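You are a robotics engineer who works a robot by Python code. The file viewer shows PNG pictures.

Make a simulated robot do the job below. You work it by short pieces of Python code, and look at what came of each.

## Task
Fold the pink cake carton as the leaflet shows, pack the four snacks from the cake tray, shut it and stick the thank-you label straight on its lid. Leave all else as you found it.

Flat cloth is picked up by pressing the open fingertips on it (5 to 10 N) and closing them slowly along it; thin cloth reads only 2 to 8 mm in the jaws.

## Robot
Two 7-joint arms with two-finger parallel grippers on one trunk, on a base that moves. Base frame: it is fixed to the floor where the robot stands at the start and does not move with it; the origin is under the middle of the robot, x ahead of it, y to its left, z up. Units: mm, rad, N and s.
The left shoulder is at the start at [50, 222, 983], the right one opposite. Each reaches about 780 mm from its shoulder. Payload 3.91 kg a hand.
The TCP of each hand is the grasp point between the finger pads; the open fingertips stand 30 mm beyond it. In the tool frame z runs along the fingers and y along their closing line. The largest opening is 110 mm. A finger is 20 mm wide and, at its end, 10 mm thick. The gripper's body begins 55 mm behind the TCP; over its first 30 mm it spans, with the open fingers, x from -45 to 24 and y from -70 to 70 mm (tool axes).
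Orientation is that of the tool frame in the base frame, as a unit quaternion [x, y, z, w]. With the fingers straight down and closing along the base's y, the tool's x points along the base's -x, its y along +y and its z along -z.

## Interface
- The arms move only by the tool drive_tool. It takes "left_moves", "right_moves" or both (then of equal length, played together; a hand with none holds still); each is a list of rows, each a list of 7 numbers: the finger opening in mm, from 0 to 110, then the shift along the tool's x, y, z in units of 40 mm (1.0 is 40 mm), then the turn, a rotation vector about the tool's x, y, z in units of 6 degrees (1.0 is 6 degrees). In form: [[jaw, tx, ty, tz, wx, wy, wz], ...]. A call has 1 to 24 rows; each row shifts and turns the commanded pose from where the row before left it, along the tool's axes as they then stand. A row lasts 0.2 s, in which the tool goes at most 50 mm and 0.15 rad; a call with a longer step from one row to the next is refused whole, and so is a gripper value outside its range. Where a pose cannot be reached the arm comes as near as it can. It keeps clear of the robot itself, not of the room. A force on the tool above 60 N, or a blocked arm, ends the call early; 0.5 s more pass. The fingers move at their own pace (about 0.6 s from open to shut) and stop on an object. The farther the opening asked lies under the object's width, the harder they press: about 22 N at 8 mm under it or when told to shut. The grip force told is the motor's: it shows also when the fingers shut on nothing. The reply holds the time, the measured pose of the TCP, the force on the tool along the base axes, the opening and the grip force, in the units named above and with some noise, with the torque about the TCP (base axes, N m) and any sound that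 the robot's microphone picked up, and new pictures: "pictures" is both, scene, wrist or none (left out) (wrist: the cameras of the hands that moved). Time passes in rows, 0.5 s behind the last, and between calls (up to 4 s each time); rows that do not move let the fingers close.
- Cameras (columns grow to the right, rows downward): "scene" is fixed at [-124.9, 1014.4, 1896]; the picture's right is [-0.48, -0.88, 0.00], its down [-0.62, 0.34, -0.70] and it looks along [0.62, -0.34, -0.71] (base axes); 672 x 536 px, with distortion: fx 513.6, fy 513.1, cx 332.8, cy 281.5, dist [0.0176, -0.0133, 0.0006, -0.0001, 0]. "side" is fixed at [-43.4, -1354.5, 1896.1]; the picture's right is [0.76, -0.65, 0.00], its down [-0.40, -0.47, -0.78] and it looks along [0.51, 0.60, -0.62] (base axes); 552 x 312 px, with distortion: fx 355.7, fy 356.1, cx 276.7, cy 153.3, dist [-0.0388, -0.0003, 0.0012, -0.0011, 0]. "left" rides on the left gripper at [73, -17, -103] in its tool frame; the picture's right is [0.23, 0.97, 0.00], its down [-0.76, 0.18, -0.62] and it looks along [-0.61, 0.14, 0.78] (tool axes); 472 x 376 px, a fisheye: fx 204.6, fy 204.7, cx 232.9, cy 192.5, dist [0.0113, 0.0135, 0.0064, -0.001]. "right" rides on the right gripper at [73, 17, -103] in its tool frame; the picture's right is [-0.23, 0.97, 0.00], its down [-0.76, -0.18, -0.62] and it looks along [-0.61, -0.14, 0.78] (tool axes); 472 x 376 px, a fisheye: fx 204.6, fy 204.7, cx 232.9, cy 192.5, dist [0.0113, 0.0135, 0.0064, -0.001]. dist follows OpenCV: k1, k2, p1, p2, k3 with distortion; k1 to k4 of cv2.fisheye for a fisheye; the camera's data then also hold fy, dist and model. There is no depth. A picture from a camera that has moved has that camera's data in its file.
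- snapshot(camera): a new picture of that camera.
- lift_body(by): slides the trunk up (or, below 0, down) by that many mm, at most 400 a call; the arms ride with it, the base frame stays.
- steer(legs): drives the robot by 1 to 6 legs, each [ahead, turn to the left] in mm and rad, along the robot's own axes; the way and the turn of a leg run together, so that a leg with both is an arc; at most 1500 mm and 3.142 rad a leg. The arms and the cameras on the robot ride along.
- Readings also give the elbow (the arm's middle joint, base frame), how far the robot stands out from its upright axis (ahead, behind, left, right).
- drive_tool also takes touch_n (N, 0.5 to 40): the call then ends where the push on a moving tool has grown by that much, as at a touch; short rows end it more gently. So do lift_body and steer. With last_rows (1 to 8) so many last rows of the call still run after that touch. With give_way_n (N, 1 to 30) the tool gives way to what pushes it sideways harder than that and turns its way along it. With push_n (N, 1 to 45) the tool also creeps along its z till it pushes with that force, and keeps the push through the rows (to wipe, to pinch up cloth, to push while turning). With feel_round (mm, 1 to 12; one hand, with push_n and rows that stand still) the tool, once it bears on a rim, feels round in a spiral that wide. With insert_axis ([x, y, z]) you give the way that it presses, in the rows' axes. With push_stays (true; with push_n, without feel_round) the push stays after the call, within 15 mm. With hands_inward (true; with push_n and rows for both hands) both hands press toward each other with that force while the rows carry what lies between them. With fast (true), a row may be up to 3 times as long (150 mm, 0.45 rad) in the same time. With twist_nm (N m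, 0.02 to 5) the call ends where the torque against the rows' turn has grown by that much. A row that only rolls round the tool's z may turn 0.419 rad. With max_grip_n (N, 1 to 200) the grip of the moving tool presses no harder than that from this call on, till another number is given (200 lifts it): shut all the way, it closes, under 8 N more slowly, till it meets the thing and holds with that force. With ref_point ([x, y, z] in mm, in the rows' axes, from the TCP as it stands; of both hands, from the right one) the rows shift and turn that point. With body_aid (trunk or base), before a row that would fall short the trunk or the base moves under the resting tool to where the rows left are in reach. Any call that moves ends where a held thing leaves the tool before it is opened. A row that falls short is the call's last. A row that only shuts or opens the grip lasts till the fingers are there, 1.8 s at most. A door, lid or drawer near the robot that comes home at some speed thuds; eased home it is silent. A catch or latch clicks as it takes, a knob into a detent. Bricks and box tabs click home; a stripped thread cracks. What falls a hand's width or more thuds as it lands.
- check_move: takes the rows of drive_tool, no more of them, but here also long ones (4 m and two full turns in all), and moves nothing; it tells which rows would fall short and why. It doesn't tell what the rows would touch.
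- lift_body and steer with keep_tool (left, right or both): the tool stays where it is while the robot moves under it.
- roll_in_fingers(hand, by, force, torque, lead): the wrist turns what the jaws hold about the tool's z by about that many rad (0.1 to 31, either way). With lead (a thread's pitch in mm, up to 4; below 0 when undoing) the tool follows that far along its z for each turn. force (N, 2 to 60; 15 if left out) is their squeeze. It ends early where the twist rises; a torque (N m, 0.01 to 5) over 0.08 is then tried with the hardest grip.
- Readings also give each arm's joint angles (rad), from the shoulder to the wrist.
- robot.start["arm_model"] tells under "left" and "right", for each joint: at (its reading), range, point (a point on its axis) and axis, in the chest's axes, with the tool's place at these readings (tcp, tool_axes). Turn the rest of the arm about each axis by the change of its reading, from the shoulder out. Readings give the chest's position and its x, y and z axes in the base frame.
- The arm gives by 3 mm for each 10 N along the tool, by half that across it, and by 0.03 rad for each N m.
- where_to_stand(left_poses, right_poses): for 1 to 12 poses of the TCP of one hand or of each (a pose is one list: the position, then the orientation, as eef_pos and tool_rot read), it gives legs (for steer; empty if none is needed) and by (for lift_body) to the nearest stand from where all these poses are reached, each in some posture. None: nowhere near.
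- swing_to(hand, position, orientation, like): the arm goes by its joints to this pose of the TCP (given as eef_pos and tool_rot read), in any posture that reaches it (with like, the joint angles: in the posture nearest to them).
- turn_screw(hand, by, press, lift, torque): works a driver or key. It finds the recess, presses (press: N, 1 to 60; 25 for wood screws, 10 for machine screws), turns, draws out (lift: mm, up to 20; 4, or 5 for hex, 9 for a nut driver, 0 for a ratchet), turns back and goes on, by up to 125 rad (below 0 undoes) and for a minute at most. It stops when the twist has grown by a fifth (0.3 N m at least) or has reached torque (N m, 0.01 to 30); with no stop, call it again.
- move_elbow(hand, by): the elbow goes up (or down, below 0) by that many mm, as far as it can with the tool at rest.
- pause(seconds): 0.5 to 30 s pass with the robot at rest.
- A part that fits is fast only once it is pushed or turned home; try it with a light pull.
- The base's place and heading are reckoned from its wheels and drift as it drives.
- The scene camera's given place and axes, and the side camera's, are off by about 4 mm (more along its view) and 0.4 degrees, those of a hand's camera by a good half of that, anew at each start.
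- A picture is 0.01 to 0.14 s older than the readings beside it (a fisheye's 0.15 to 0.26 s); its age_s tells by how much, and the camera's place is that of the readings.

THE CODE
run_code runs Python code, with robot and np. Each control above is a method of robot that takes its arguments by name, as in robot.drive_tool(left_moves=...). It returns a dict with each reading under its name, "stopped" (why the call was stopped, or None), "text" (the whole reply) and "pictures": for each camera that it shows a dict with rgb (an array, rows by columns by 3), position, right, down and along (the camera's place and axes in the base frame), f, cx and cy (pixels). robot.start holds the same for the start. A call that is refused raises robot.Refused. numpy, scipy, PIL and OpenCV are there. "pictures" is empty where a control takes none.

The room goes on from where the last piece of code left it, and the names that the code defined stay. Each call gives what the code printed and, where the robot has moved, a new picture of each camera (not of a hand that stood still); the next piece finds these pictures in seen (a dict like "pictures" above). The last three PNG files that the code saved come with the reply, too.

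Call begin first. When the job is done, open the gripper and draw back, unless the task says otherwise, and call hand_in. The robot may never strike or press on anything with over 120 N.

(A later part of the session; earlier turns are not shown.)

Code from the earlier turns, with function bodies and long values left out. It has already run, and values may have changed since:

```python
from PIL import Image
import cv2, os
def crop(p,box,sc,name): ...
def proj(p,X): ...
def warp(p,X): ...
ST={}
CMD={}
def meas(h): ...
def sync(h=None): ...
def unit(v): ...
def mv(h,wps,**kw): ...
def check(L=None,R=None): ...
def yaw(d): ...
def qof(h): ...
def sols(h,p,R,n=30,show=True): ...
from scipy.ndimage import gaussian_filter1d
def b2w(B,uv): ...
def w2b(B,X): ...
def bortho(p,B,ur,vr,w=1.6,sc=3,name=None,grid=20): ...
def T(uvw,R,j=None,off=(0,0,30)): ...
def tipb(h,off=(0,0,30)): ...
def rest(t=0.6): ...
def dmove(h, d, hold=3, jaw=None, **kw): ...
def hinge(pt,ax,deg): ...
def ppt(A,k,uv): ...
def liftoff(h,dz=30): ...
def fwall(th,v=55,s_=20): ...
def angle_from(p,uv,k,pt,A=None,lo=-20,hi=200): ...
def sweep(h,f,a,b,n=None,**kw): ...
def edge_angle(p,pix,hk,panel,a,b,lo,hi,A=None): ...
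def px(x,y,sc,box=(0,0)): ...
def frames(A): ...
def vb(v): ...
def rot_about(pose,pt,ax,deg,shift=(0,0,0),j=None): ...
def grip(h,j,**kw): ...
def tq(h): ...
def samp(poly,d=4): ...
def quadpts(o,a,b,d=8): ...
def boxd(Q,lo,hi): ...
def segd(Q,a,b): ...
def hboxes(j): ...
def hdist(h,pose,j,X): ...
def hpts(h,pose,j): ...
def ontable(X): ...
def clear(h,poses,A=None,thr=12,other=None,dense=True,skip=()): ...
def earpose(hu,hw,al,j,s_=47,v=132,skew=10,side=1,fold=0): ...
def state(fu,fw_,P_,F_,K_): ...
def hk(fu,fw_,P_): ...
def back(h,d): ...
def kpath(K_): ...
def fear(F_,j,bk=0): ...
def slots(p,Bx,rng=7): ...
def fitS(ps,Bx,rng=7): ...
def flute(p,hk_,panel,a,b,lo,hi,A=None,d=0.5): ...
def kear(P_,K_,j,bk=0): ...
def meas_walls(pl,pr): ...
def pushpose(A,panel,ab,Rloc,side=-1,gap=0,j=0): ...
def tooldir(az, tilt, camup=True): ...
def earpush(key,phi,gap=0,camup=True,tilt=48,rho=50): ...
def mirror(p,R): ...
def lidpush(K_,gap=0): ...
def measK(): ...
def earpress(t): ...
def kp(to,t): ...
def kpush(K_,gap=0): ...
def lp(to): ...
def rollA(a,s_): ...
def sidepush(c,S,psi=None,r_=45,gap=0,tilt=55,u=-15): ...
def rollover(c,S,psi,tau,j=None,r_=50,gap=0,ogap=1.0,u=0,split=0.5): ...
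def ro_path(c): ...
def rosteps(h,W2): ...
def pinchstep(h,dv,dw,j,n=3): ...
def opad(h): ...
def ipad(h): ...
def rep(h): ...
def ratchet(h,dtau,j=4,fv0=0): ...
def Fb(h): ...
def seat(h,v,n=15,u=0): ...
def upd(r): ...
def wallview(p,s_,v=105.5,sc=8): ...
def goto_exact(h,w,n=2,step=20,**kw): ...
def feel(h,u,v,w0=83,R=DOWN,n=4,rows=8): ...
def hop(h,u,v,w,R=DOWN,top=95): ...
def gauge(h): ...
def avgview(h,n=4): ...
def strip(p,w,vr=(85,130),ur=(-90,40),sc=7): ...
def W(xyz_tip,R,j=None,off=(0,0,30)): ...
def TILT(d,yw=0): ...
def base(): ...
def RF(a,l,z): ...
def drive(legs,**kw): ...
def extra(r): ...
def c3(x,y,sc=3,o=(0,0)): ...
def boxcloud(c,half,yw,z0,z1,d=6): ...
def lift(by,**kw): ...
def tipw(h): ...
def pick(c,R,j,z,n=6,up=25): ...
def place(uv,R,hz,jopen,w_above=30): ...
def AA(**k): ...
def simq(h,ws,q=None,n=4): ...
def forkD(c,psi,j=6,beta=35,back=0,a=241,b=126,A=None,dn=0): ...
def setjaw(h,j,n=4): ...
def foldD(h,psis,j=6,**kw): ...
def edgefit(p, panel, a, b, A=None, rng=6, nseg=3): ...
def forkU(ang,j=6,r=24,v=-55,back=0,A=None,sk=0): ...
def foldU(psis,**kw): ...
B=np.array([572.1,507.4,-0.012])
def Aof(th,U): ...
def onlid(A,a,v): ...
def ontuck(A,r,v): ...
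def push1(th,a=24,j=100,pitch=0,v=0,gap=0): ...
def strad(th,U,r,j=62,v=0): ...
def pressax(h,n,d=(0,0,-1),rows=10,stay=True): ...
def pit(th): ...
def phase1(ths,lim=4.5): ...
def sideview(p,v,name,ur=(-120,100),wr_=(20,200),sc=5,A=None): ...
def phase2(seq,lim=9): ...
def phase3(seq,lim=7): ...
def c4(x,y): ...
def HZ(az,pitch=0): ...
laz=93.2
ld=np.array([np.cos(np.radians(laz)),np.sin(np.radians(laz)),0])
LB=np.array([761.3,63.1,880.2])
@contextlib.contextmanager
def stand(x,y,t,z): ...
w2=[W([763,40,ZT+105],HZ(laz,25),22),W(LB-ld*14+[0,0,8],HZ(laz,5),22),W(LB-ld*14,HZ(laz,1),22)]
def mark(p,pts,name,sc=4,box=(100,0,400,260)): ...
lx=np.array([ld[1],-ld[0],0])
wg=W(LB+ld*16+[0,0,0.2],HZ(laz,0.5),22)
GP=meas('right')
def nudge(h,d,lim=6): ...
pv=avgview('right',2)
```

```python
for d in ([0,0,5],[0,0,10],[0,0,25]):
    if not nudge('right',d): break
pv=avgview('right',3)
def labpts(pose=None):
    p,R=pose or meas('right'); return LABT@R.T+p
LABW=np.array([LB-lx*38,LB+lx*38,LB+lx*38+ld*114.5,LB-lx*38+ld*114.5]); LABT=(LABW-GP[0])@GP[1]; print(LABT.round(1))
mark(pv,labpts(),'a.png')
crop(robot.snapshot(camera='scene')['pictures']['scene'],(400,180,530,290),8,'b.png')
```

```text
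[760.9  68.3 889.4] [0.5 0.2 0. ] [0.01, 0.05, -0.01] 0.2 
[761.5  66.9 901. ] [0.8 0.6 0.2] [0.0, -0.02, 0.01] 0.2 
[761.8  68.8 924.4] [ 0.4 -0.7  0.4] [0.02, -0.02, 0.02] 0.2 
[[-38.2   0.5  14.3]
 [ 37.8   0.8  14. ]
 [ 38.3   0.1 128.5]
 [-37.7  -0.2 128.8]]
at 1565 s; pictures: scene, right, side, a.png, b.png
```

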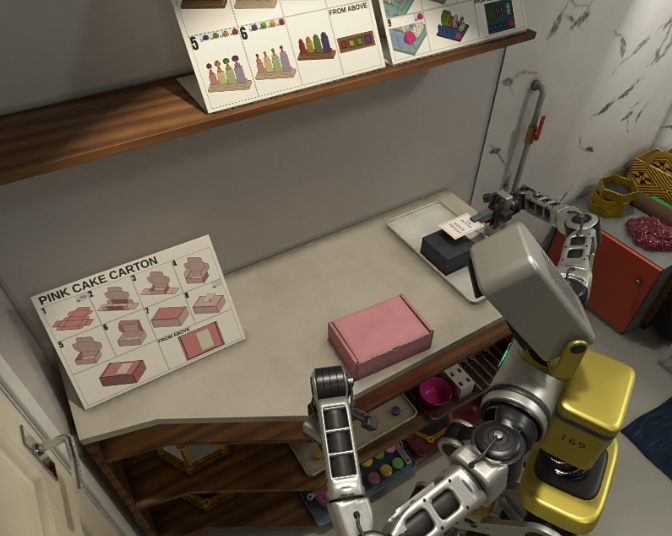

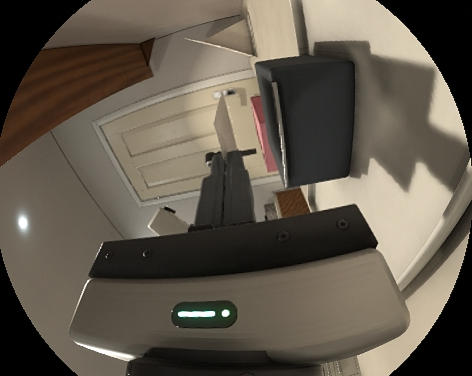

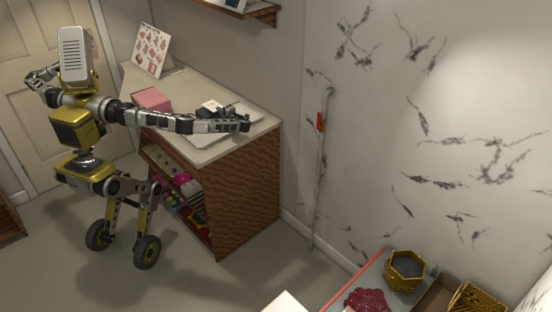

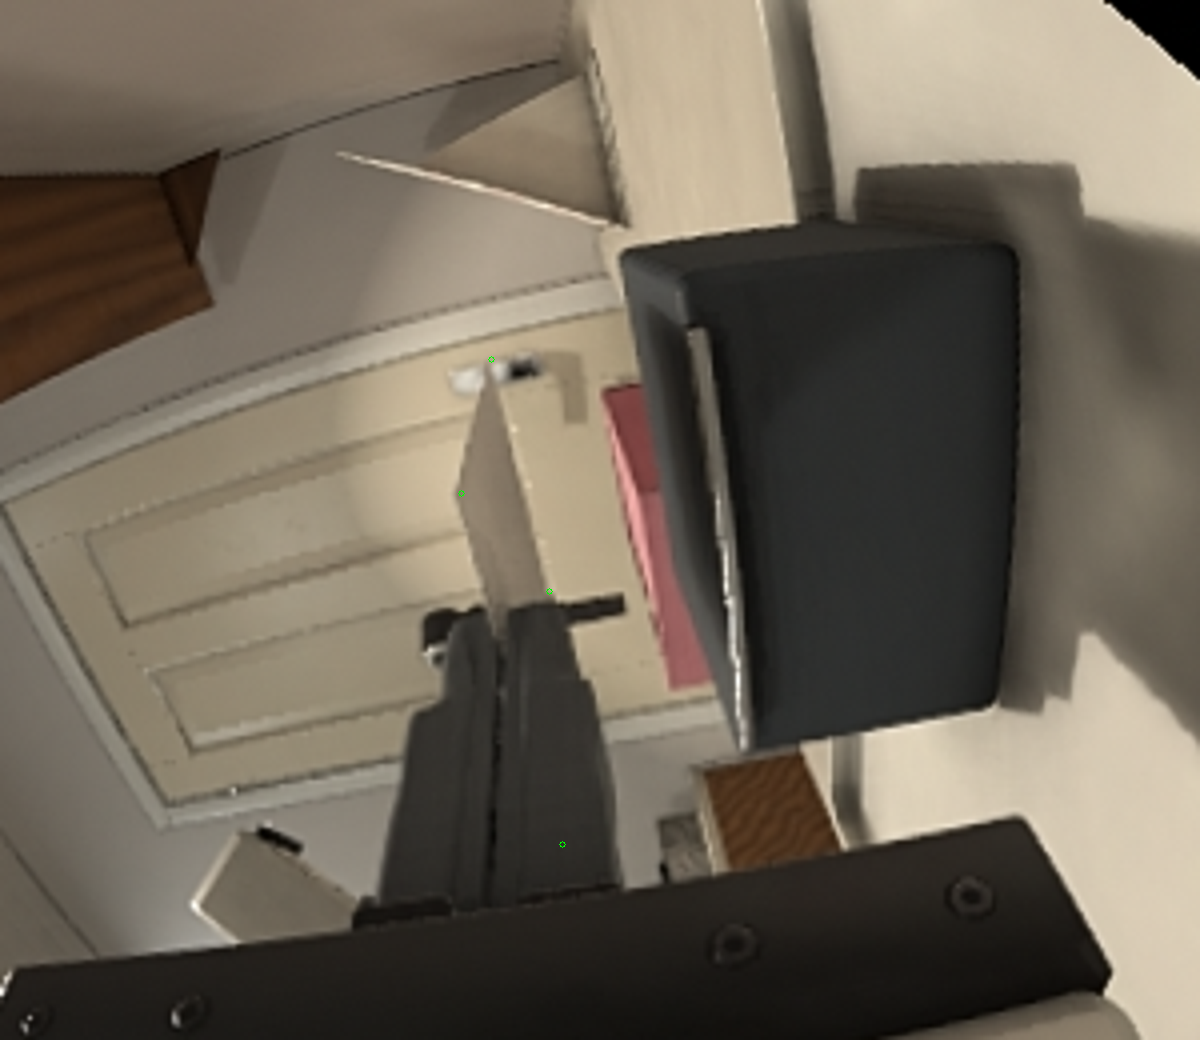

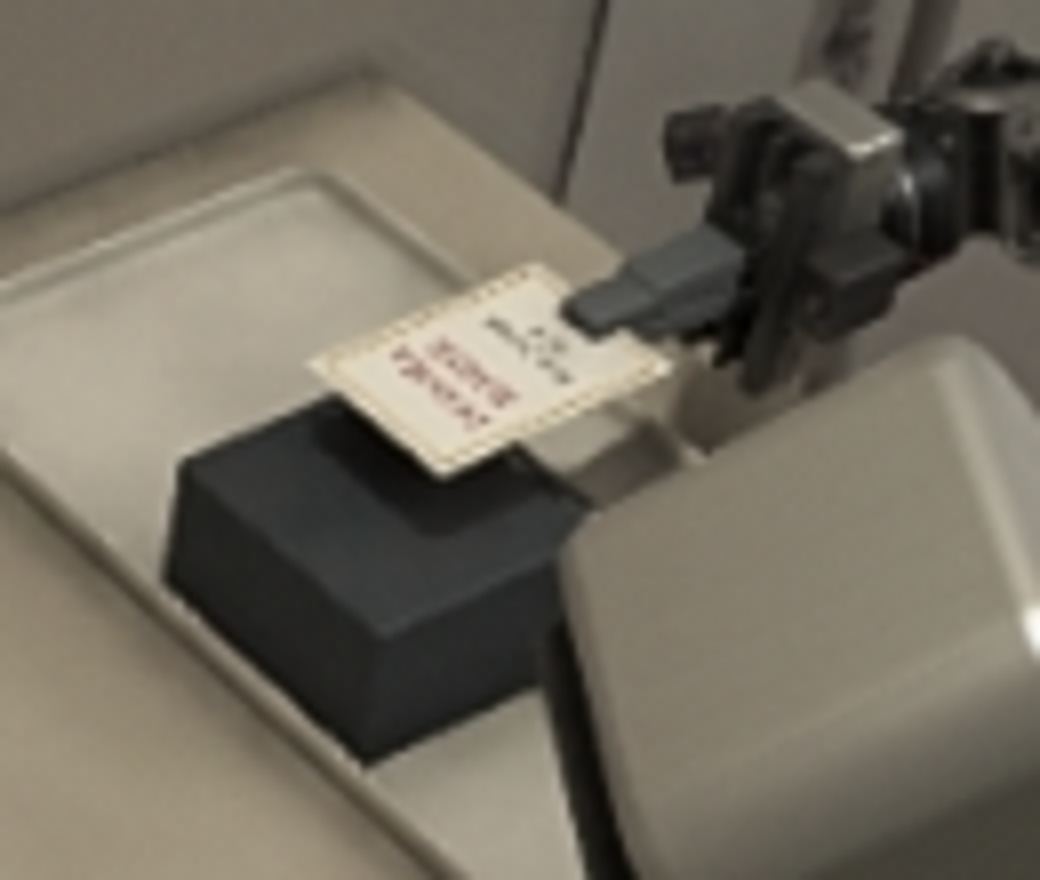

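```python
lift(75)
w=[W([690,140,1005],HZ(70,0),0),W([680,180,1005],HZ(55,0),0)]
check(None,w); mv('right',w,quiet=True,step=15,ang=0.06); print(qof('right').round(2).tolist(),ST['right_elbow'],ST['right_opening'])
drive([[-100,0],[0,-1.26],[-260,0],[0,0.80]])
print(base().tolist(),tipw('right'),tipw('left'),ST['right_opening'])
```

```text
[] None [184.9, 332.3, 1091.6]
every row is in reach
[1.58, 2.23, -1.94, 2.27, 0.36, 0.46, -0.66] [310.9, -134.4, 1087.2] 0.2
[] None [-100.   458.6    0.1] [401.0, 293.0, 569.0, 534.0]
[-100.0, 458.6, 0.082] [ 287.4  115.  1005.5] [228.1 799.7 961.4] 0.2
at 1577 s; pictures: scene, right, left, side
```

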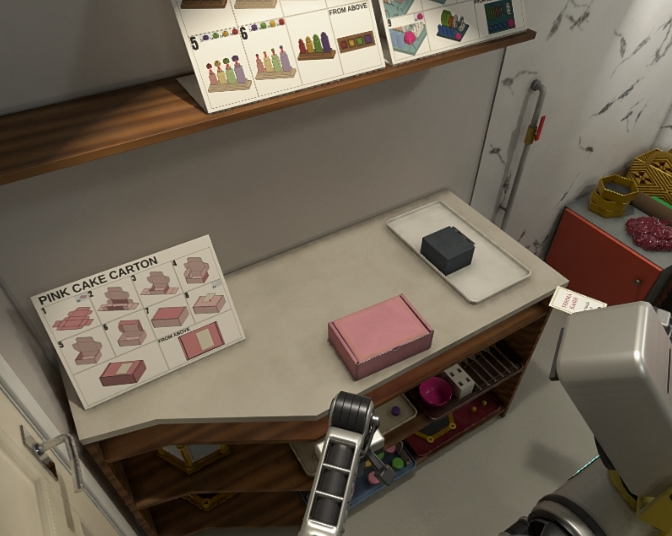

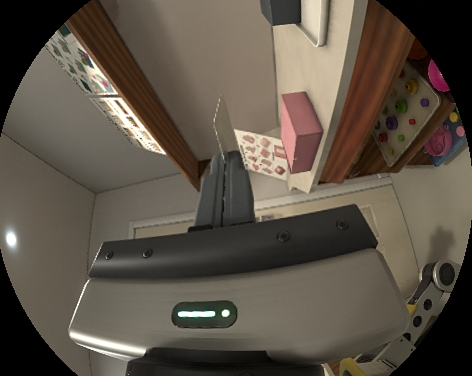

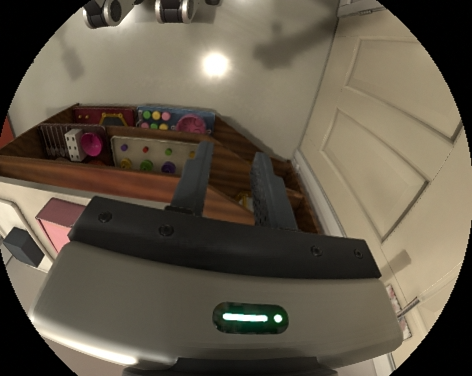

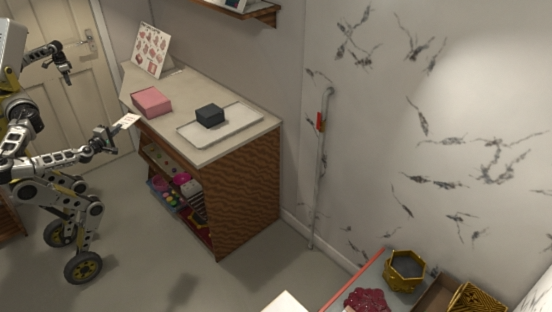

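```python
w=[W([370,220,990],HZ(15,0),0),W([400,350,980],HZ(5,3),0),W([375,485,965],HZ(0,7),0),W([375,485,888],HZ(0,7),0)]
check(None,w); simq('right',w,n=6)
sols('right',w[2][0],w[2][1],n=14)
```

```text
every row is in reach
[ 1.89  1.63 -2.4   2.47 -0.73 -0.77  0.42] e0.000 elbow [  -8.  -56. 1080.]
[ 0.95  0.86 -1.39  2.39 -0.43 -1.47 -0.09] e0.000 elbow [157.  44. 977.]
[ 0.45  0.06 -1.04  2.1  -0.84 -1.51 -0.66] e0.000 elbow [107. 250. 832.]
[ 0.23  0.08 -0.99  1.97 -1.02 -1.26 -0.52] e0.000 elbow [ 46. 241. 808.]
[ 0.32 -0.02 -0.94  2.1  -0.91 -1.39 -0.77] m0.38 elbow [ 71.4 271.3 817.4]
[ 2.13 -0.23 -2.36  2.1  -2.47  1.71 -2.05] m0.18 elbow [ 211.7  341.4 1236. ]
at 1577 s; pictures: scene, side
```

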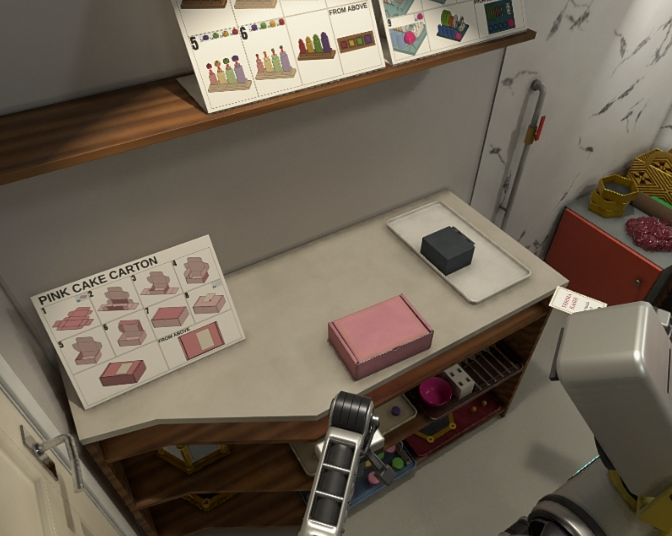

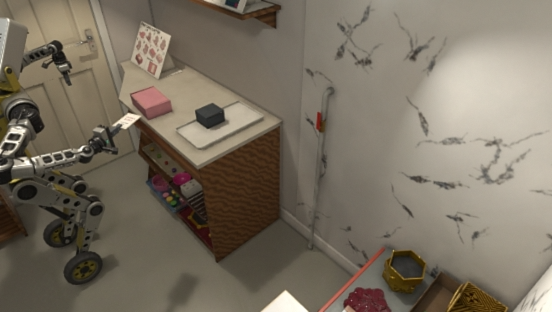

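```python
mv('right',w[:3],quiet=True,step=15,ang=0.06); print(qof('right').round(2).tolist(),ST['right_elbow'],ST['right_opening'])
drive([[0,-0.03],[160,0]])
print(base().tolist(),tipb('right'),tipb('left'),ST['right_opening'])
```

```text
[1.46, 0.21, -1.83, 2.11, -0.02, -1.99, 0.25] [263.1, 221.9, 1049.8] 0.2
[] None [ 62.1 465.6   0. ] [478.0, 293.0, 568.0, 329.0]
[62.1, 465.6, 0.048] [-35.3 -30.  162.9] [-178.7  287.8  160.5] 0.2
at 1587 s; pictures: scene, right, left, side
```

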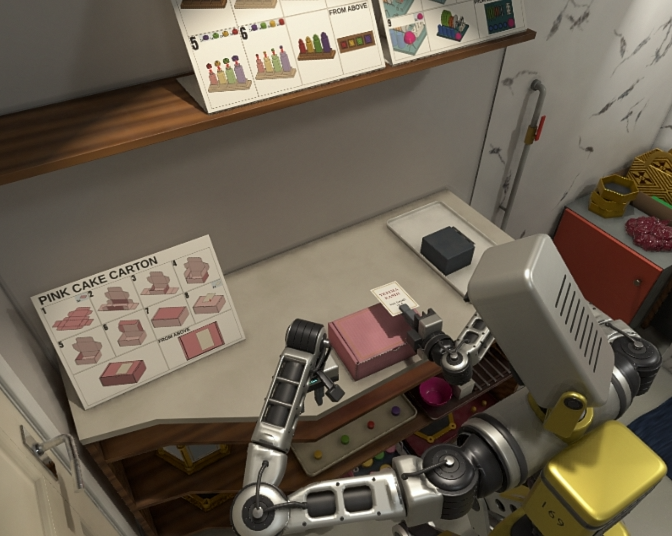

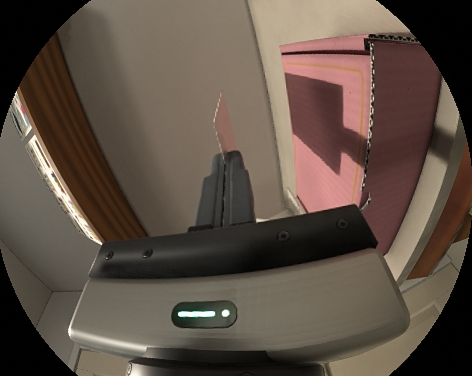

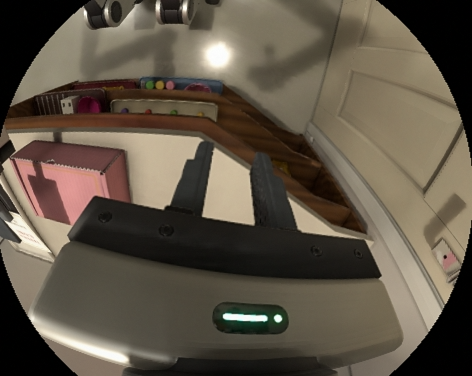

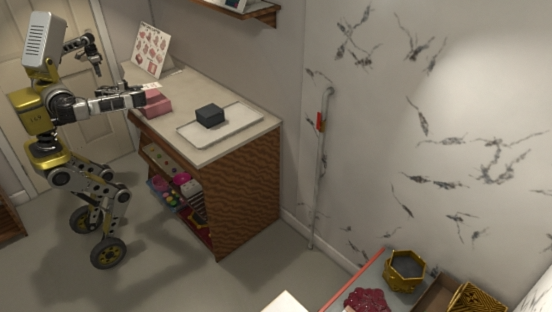

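```python
r=upd(robot.move_elbow(hand='right',by=-200)); sync('right'); print(extra(r),qof('right').round(2).tolist(),ST['right_elbow'],ST['right_opening'])
RLV=tooldir(-90,35)
mv('right',[T([-46,-19,115],HZ(0,9.5),0)],quiet=True,step=10)
wl=[T([-100,230,170],tooldir(-60,25),110),T([5,120,140],RLV,110),T([5,45,118],RLV,110)]
clear('left',wl,thr=30,other=True);check(wl,None); mv('left',wl,quiet=True)
pl=avgview('left',4); print(qof('right').round(2).tolist(),qof('left').round(2).tolist())
bortho(pl,B,(-95,95),(-130,130),w=74,sc=5,name='a.png',grid=10); print(w2b(B,labpts()).round(1))
```

```text
[] [0.6, 0.12, -1.13, 2.11, -0.74, -1.65, -0.58] [299.4, 237.7, 844.2] 0.2
left clear: ok
every row is in reach
[0.51, 0.16, -1.21, 2.05, -0.8, -1.58, -0.46] [1.35, 0.56, -1.19, 1.36, -1.35, 1.39, -0.88]
[[-62.4  19.3 116.3]
 [-62.6 -56.7 116.4]
 [ 50.4 -57.   98.4]
 [ 50.7  19.   98.3]]
at 1597 s; pictures: scene, right, left, side, a.png
```

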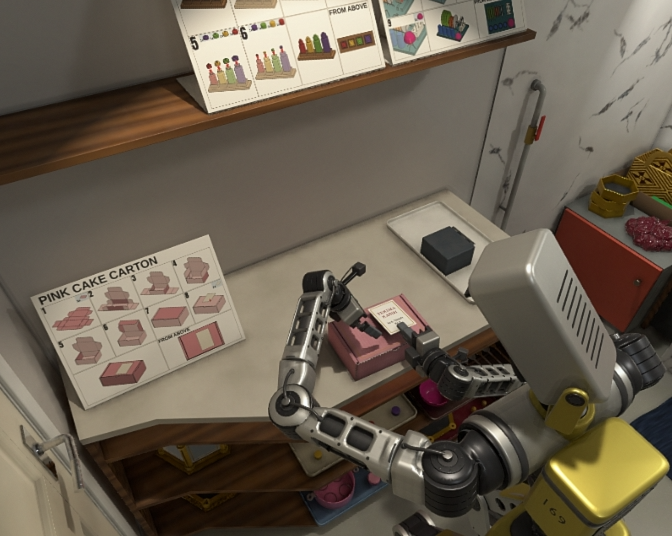

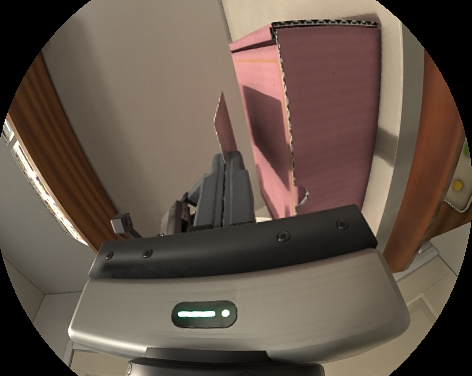

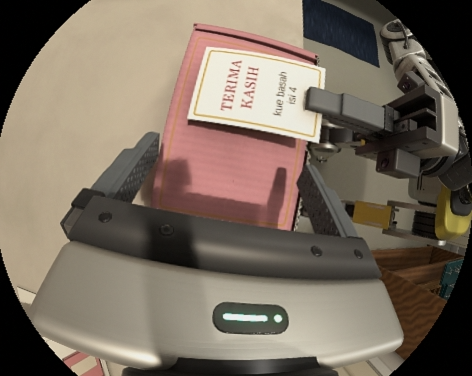

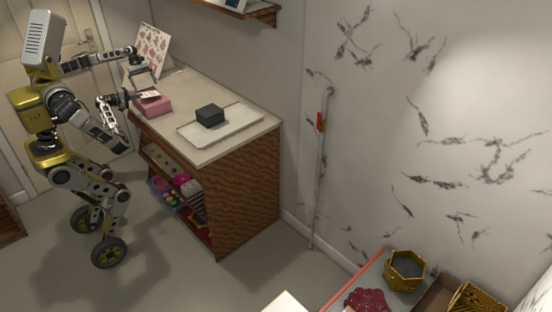

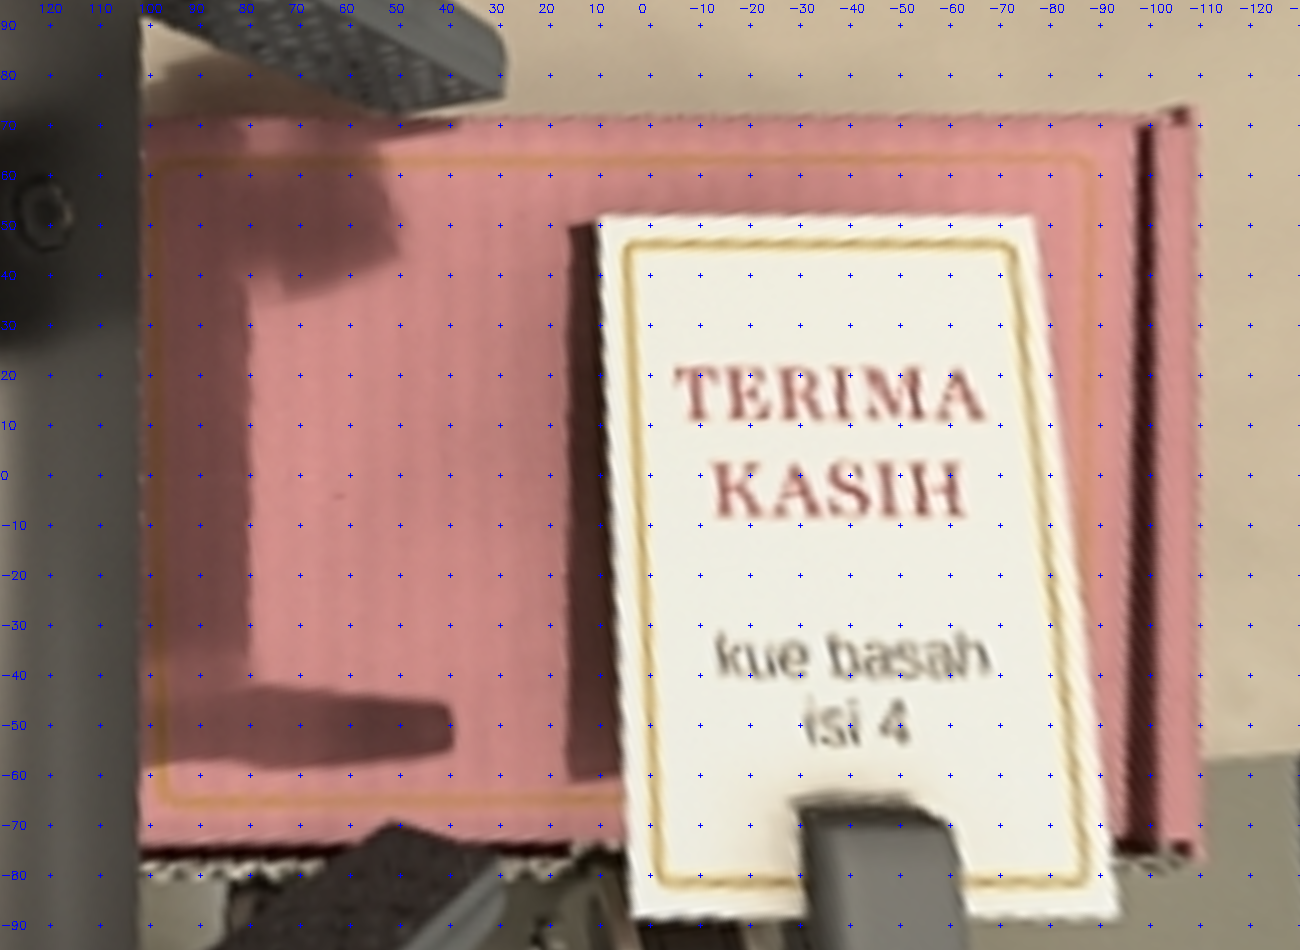

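```python
def lidw(u): return 72.3+(np.asarray(u)+37)*0.034
def linefit(p,P0,P1,N,kind,rng=6,seg=8):
    P0,P1,N=map(lambda x:np.array(x,float),(P0,P1,N));n=int(np.linalg.norm(P1-P0)*2);t=np.linspace(0,1,n);ds=np.arange(-rng,rng,0.1)
    g=warp(p,(P0+t[:,None]*(P1-P0))[None]+ds[:,None,None]*N).astype(float)
    if kind=='gold': f=(g[...,1]-g[...,2])/(g[...,0]+10)
    out=[];tt=[]
    for s in np.array_split(np.arange(n),max(2,n//(2*seg))):
        if kind=='gold': E=gaussian_filter1d(f[:,s].mean(1),4);E=E-np.percentile(E,30)
        else: E=-gaussian_filter1d(g[:,s,1].mean(1),5,order=1)   # bright inside, N points outward
        k=E.argmax();m=(E>0.5*E[k])&(abs(ds-ds[k])<2.5);wt=E[m]-0.5*E[k]
        out.append((ds[m]*wt).sum()/wt.sum());tt.append(t[s].mean())
    out=np.array(out);tt=np.array(tt);c=np.polyfit(tt,out,1);r_=out-np.polyval(c,tt);ok=abs(r_)<max(0.3,2.5*np.median(abs(r_)));c=np.polyfit(tt[ok],out[ok],1)
    return P0+N*c[1],P1+N*(c[0]+c[1]),round(float(np.std(out[ok]-np.polyval(c,tt[ok]))),2)
def LP(u,v): return b2w(B,np.array([u,v,float(lidw(u))]))
def lidlines(p,spec):
    R={}
    for k,(a,b) in spec.items():
        N=vb([1,0,0]) if k in 'bf' else vb([0,1,0])
        q0,q1,sd=linefit(p,LP(*a),LP(*b),N,'gold',5);q0,q1=w2b(B,q0),w2b(B,q1);d=q1-q0
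        ang=np.degrees(np.arctan2(d[1],d[0]))-(90 if k in 'bf' else 0); R[k]=((q0+q1)/2,ang); print('lid',k,((q0+q1)/2)[:2].round(2),'ang %.2f'%ang,'sd',sd)
    return R
def lablines(p,C,near=((0.03,0.28),(0.8,0.97))):
    # C: corners BL,BR,TR,TL (world)
    ex=unit(C[1]-C[0]);ey=unit(C[3]-C[0]);R={}
    for k,(a,b,N) in {'l':(C[0]+ey*4,C[3]-ey*4,-ex),'r':(C[1]+ey*4,C[2]-ey*4,ex),'b':(C[2]-ex*4,C[3]+ex*4,ey)}.items():
        for kind,sh in (('step',0),('gold',-5.2)):
            e=unit(b-a)*(5 if sh else 0)
            q0,q1,sd=linefit(p,a+N*sh+e,b+N*sh-e,N,kind,4);q0,q1=w2b(B,q0),w2b(B,q1);d=q1-q0
            ang=np.degrees(np.arctan2(d[1],d[0]))-(90 if k in 'bf' else 0);R[k,kind]=((q0+q1)/2,ang); print('label',k,kind,((q0+q1)/2).round(2),'ang %.2f'%ang,'sd',sd)
    return R
lid=lidlines(pl,{'b':((63,-80),(63,90)),'f':((-65,12),(-65,92)),'l':((-55,98),(55,98)),'r':((0,-87),(57,-87))})
lab=lablines(pl,labpts())
```

```text
lid b [62.6  5. ] ang 0.37 sd 0.06
lid f [-66.3  52. ] ang 0.42 sd 0.02
lid l [ 0.  98.7] ang 0.36 sd 0.07
lid r [ 28.5 -87.1] ang 0.37 sd 0.06
label l step [ -5.9  17.  107.3] ang 0.23 sd 0.04
label l gold [ -5.9  12.3 107.3] ang 0.17 sd 0.02
label r step [ -6.1 -59.1 107.4] ang 0.34 sd 0.05
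label r gold [ -6.1 -54.6 107.4] ang 0.19 sd 0.04
label b step [ 48.  -19.   98.7] ang 0.00 sd 0.02
label b gold [ 42.8 -19.   99.6] ang 0.04 sd 0.01
at 1597 s; pictures: none, as the robot has not moved
```

```python
def labcorr(p,verbose=True):
    lid=lidlines(p,{'b':((62.5,-80),(62.5,90)),'f':((-66,25),(-66,92)),'l':((-55,98.7),(55,98.7)),'r':((-20,-87),(57,-87))})
    C=labpts()+vb([-2.3,-2.2,0]); lab=lablines(p,C)
    a=np.mean([lid[k][1] for k in 'blr']);t=np.radians(a)
    uc=(lid['b'][0][0]+t*(lid['b'][0][1]+13.4)+lid['f'][0][0]+t*(lid['f'][0][1]+13.4))/2
    vc=(lid['l'][0][1]-t*lid['l'][0][0]+lid['r'][0][1]-t*lid['r'][0][0])/2
    la=np.mean([lab[k][1] for k in lab]);lv=np.mean([lab[k,kd][0][1] for k in 'lr' for kd in ('step','gold')]);lu=lab['b','step'][0][0]
    out=np.array([uc+57.25-lu,vc-19.2-lv,a-la]);print('need du,dv,dyaw',out.round(2),'width',(lab['l','step'][0][1]-lab['r','step'][0][1]).round(2));return out
def labmove(du,dv,dw,dyaw,**kw):
    rest(0.5);p,R=meas('right');c=labpts().mean(0);Ry=yaw(dyaw)
    R2=Ry@R; 
    # keep roll level and pitch 9.5
    az=np.degrees(np.arctan2(R2[1,2],R2[0,2]));R2=HZ(az,9.5)
    far=labpts()[2:].mean(0);far2=c+Ry@(far-c)+vb([du,dv,dw]);p2=far2-R2@LABT[2:].mean(0)
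    goto_exact('right',(p2,R2,0),n=2,step=4)
    print(w2b(B,labpts()).round(1).tolist(),Fb('right'))
labmove(7.4,7.7,-18.5,0.28)
pl=avgview('left',4);e=labcorr(pl)
pv=avgview('right',2);crop(pv,(170,40,340,220),6,'a.png')
```

```text
[[-56.4, 25.3, 97.5], [-56.3, -50.7, 97.1], [56.7, -50.5, 78.2], [56.6, 25.5, 78.6]] [-0.1  0.2 -0. ]
lid b [62.6  5. ] ang 0.37 sd 0.06
lid f [-66.4  58.5] ang 0.45 sd 0.03
lid l [ 0.  98.7] ang 0.37 sd 0.06
lid r [ 18.5 -87.3] ang 0.47 sd 0.06
label l step [-2.2 25.  88.1] ang 0.32 sd 0.06
label l gold [-2.2 20.3 88.1] ang 0.37 sd 0.02
label r step [ -2.1 -51.8  87.6] ang 0.44 sd 0.07
label r gold [ -2.1 -47.4  87.7] ang 0.43 sd 0.06
label b step [ 55.5 -14.7  78.2] ang 0.24 sd 0.03
label b gold [ 50.4 -14.7  79.1] ang 0.25 sd 0.01
need du,dv,dyaw [ 0.1 -0.1  0.1] width 76.77
at 1603 s; pictures: scene, right, side, a.png
```

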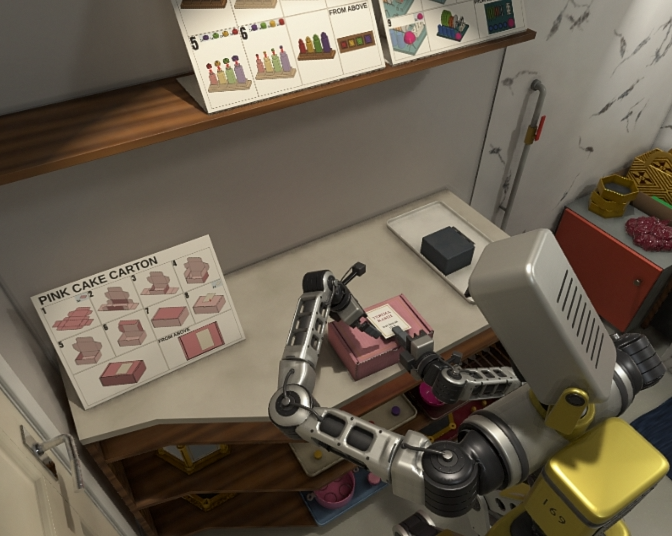

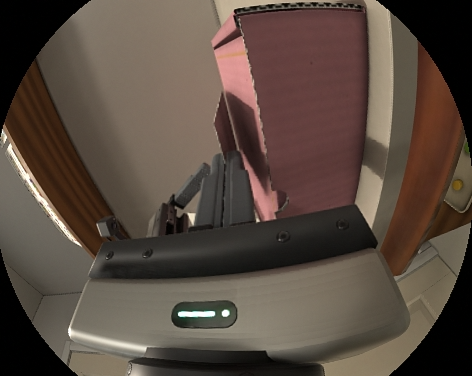

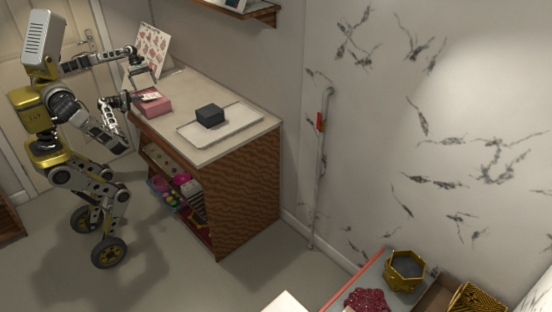

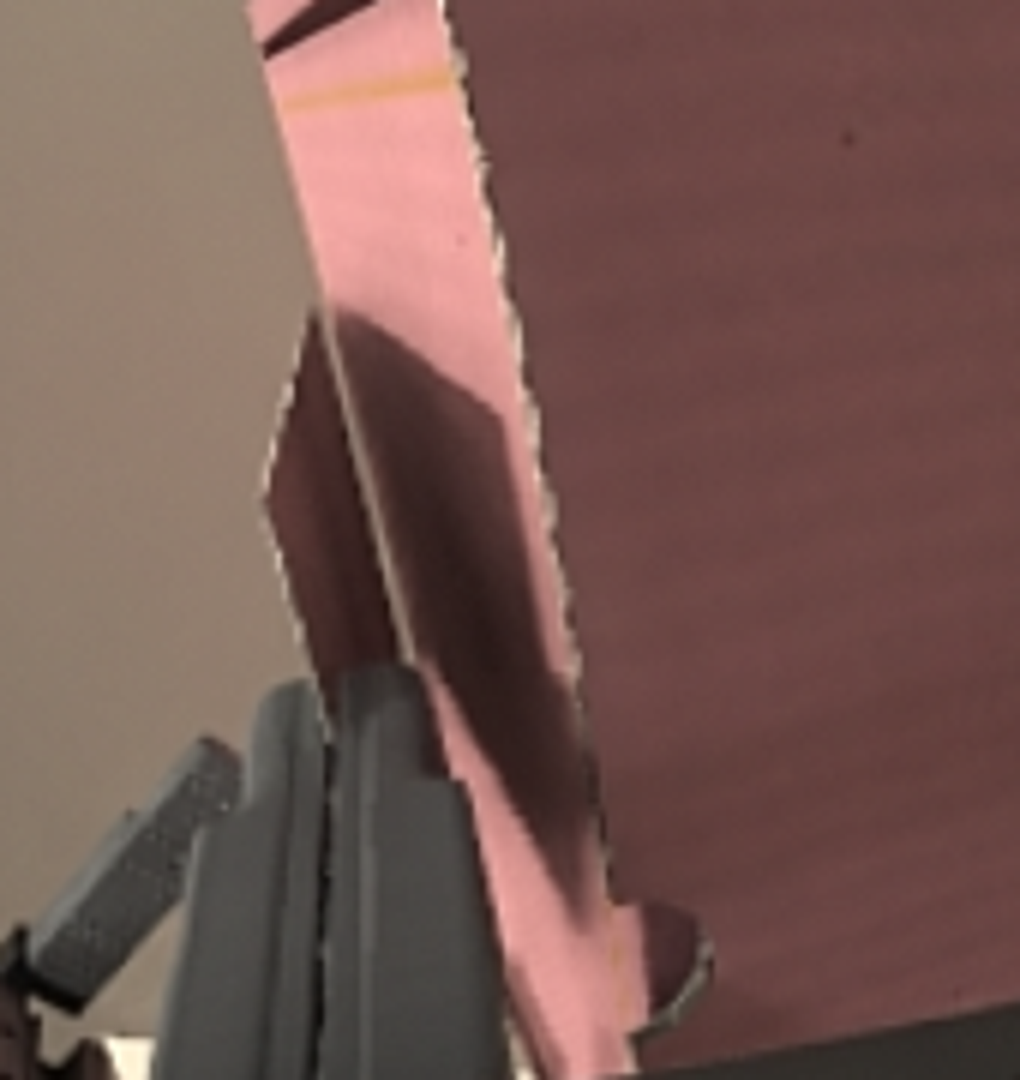

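```python
sync('right'); dmove('right',[0,0,-2.3],hold=2); rest(0.5)
print(w2b(B,labpts()).round(1).tolist(),Fb('right'),ST['right_ft_torque'])
pl=avgview('left',4);e=labcorr(pl)
pv=avgview('right',2);crop(pv,(170,40,340,220),6,'a.png')
```

```text
[[-56.3, 26.0, 94.5], [-56.2, -50.0, 93.9], [56.8, -49.7, 75.3], [56.7, 26.3, 75.9]] [-0.2 -0.1 -0. ] [-0.01, 0.01, 0.02]
lid b [62.6  5. ] ang 0.37 sd 0.06
lid f [-66.4  58.5] ang 0.41 sd 0.03
lid l [ 0.  98.7] ang 0.38 sd 0.07
lid r [ 18.5 -87.2] ang 0.50 sd 0.06
label l step [-2.1 25.  85.2] ang 0.33 sd 0.05
label l gold [-2.1 20.3 85.2] ang 0.40 sd 0.01
label r step [ -2.  -52.   84.6] ang 0.54 sd 0.06
label r gold [ -2.  -47.5  84.6] ang 0.53 sd 0.06
label b step [ 55.6 -13.9  75.4] ang 0.25 sd 0.04
label b gold [ 50.5 -13.9  76.2] ang 0.27 sd 0.01
need du,dv,dyaw [0.1 0.  0. ] width 76.97
at 1605 s; pictures: scene, side, a.png
```

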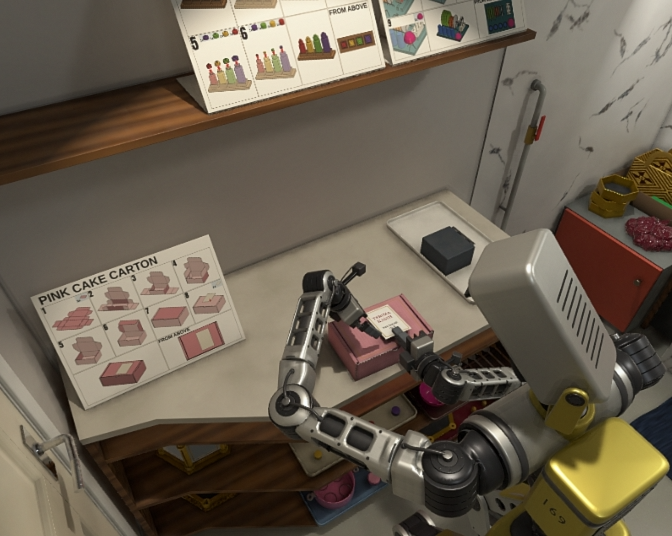

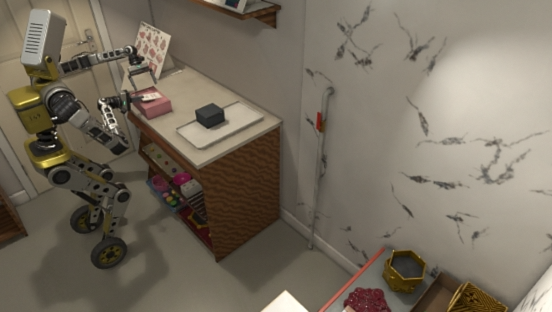

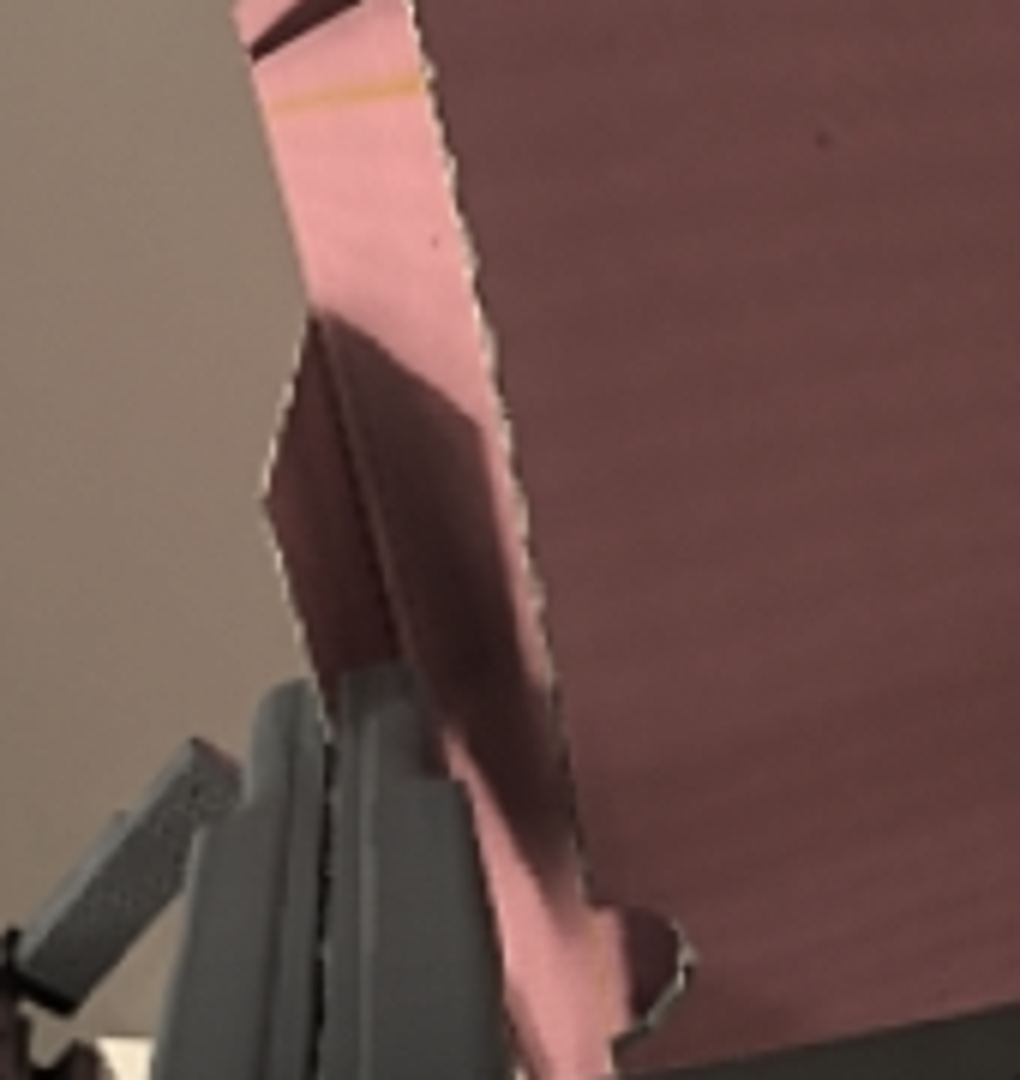

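```python
RLP=tooldir(0,15)
def lpose(u,v,w,j=36,R=None): return T([u,v,w],RLP if R is None else R,j,off=(-10,0,30))
wl=[T([20,30,140],tooldir(-50,22),36),lpose(46,-13.5,120),lpose(46,-13.5,84)]
clear('left',wl,thr=30,other=True);check(wl+[lpose(46,-13.5,74)],None)
mv('left',wl,quiet=True,step=15); goto_exact('left',wl[-1]); print(tipb('left',(-10,0,30)),qof('left').round(2).tolist())
pv=avgview('right',2);crop(pv,(170,40,340,220),6,'a.png')
```

```text
left clear: f+-D 11.1 @2 | f--D 11.1 @2 | f+-K 17.0 @2 | f--K 17.0 @2
every row is in reach
[ 44.8 -15.4  83. ] [1.52, 0.13, -1.48, 1.18, -1.87, 1.49, 0.99]
at 1613 s; pictures: scene, left, side, a.png
```

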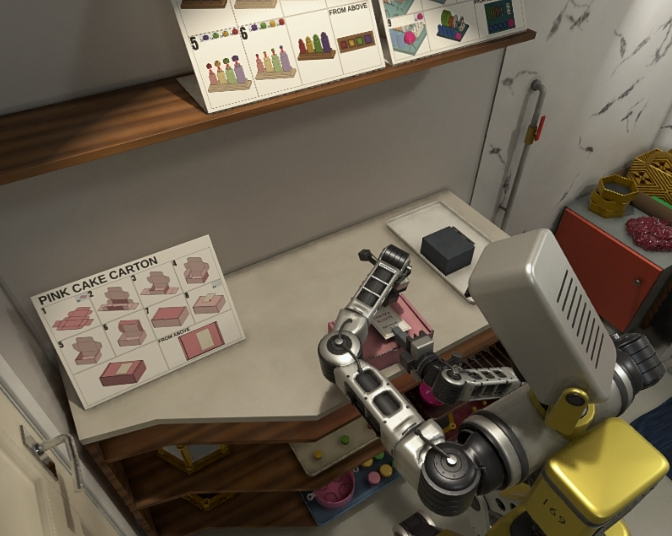

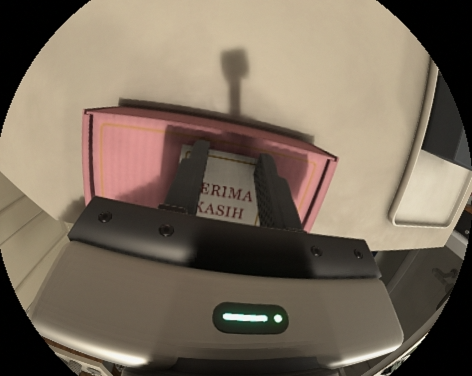

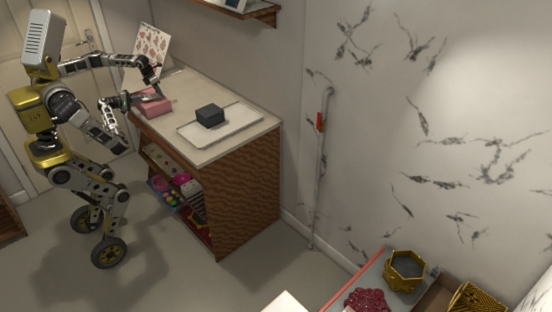

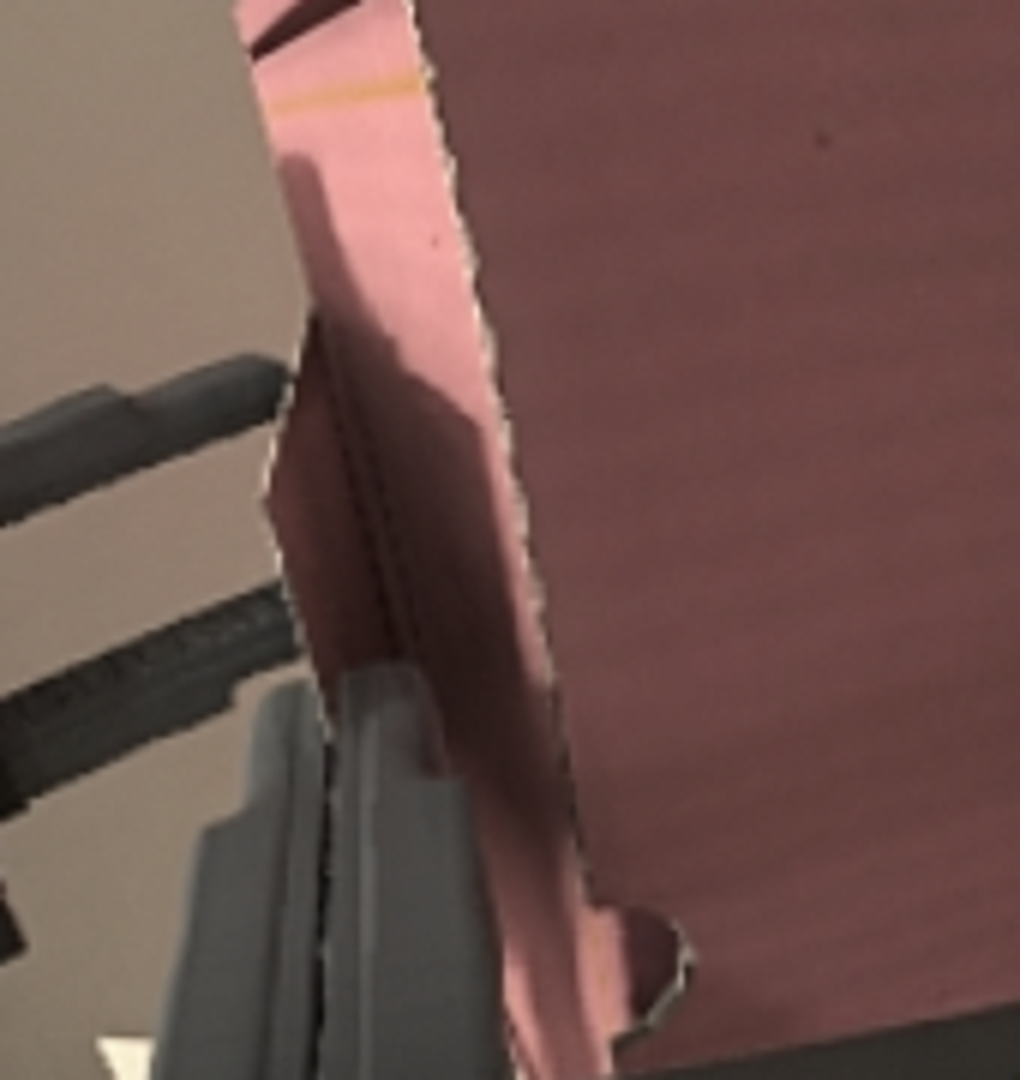

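```python
pressax('left',4,rows=14); print(tipb('left',(-10,0,30)),Fb('right'))
setjaw('right',5); rest(0.5); print(Fb('left'),tipb('left',(-10,0,30)))
pv=avgview('right',2);crop(pv,(170,40,340,220),6,'a.png')
pl=avgview('left',3);bortho(pl,B,(-30,90),(-110,110),w=76,sc=5,name='b.png',grid=10)
```

```text
[] None
l tip [ 55.4 -13.7  80. ] F [-0.5  0.4  2.8] open 35.9 grip 0.0
[ 45.7 -13.8  77.4] [ 0.4 -0.  -0.8]
r tip [-40.7 -12.   92.1] F [-0.1  0.2 -0.5] open 4.4 grip 0.2
[-0.2  0.3  3.9] [ 45.7 -13.8  77.2]
at 1618 s; pictures: scene, right, left, side, a.png, b.png
```

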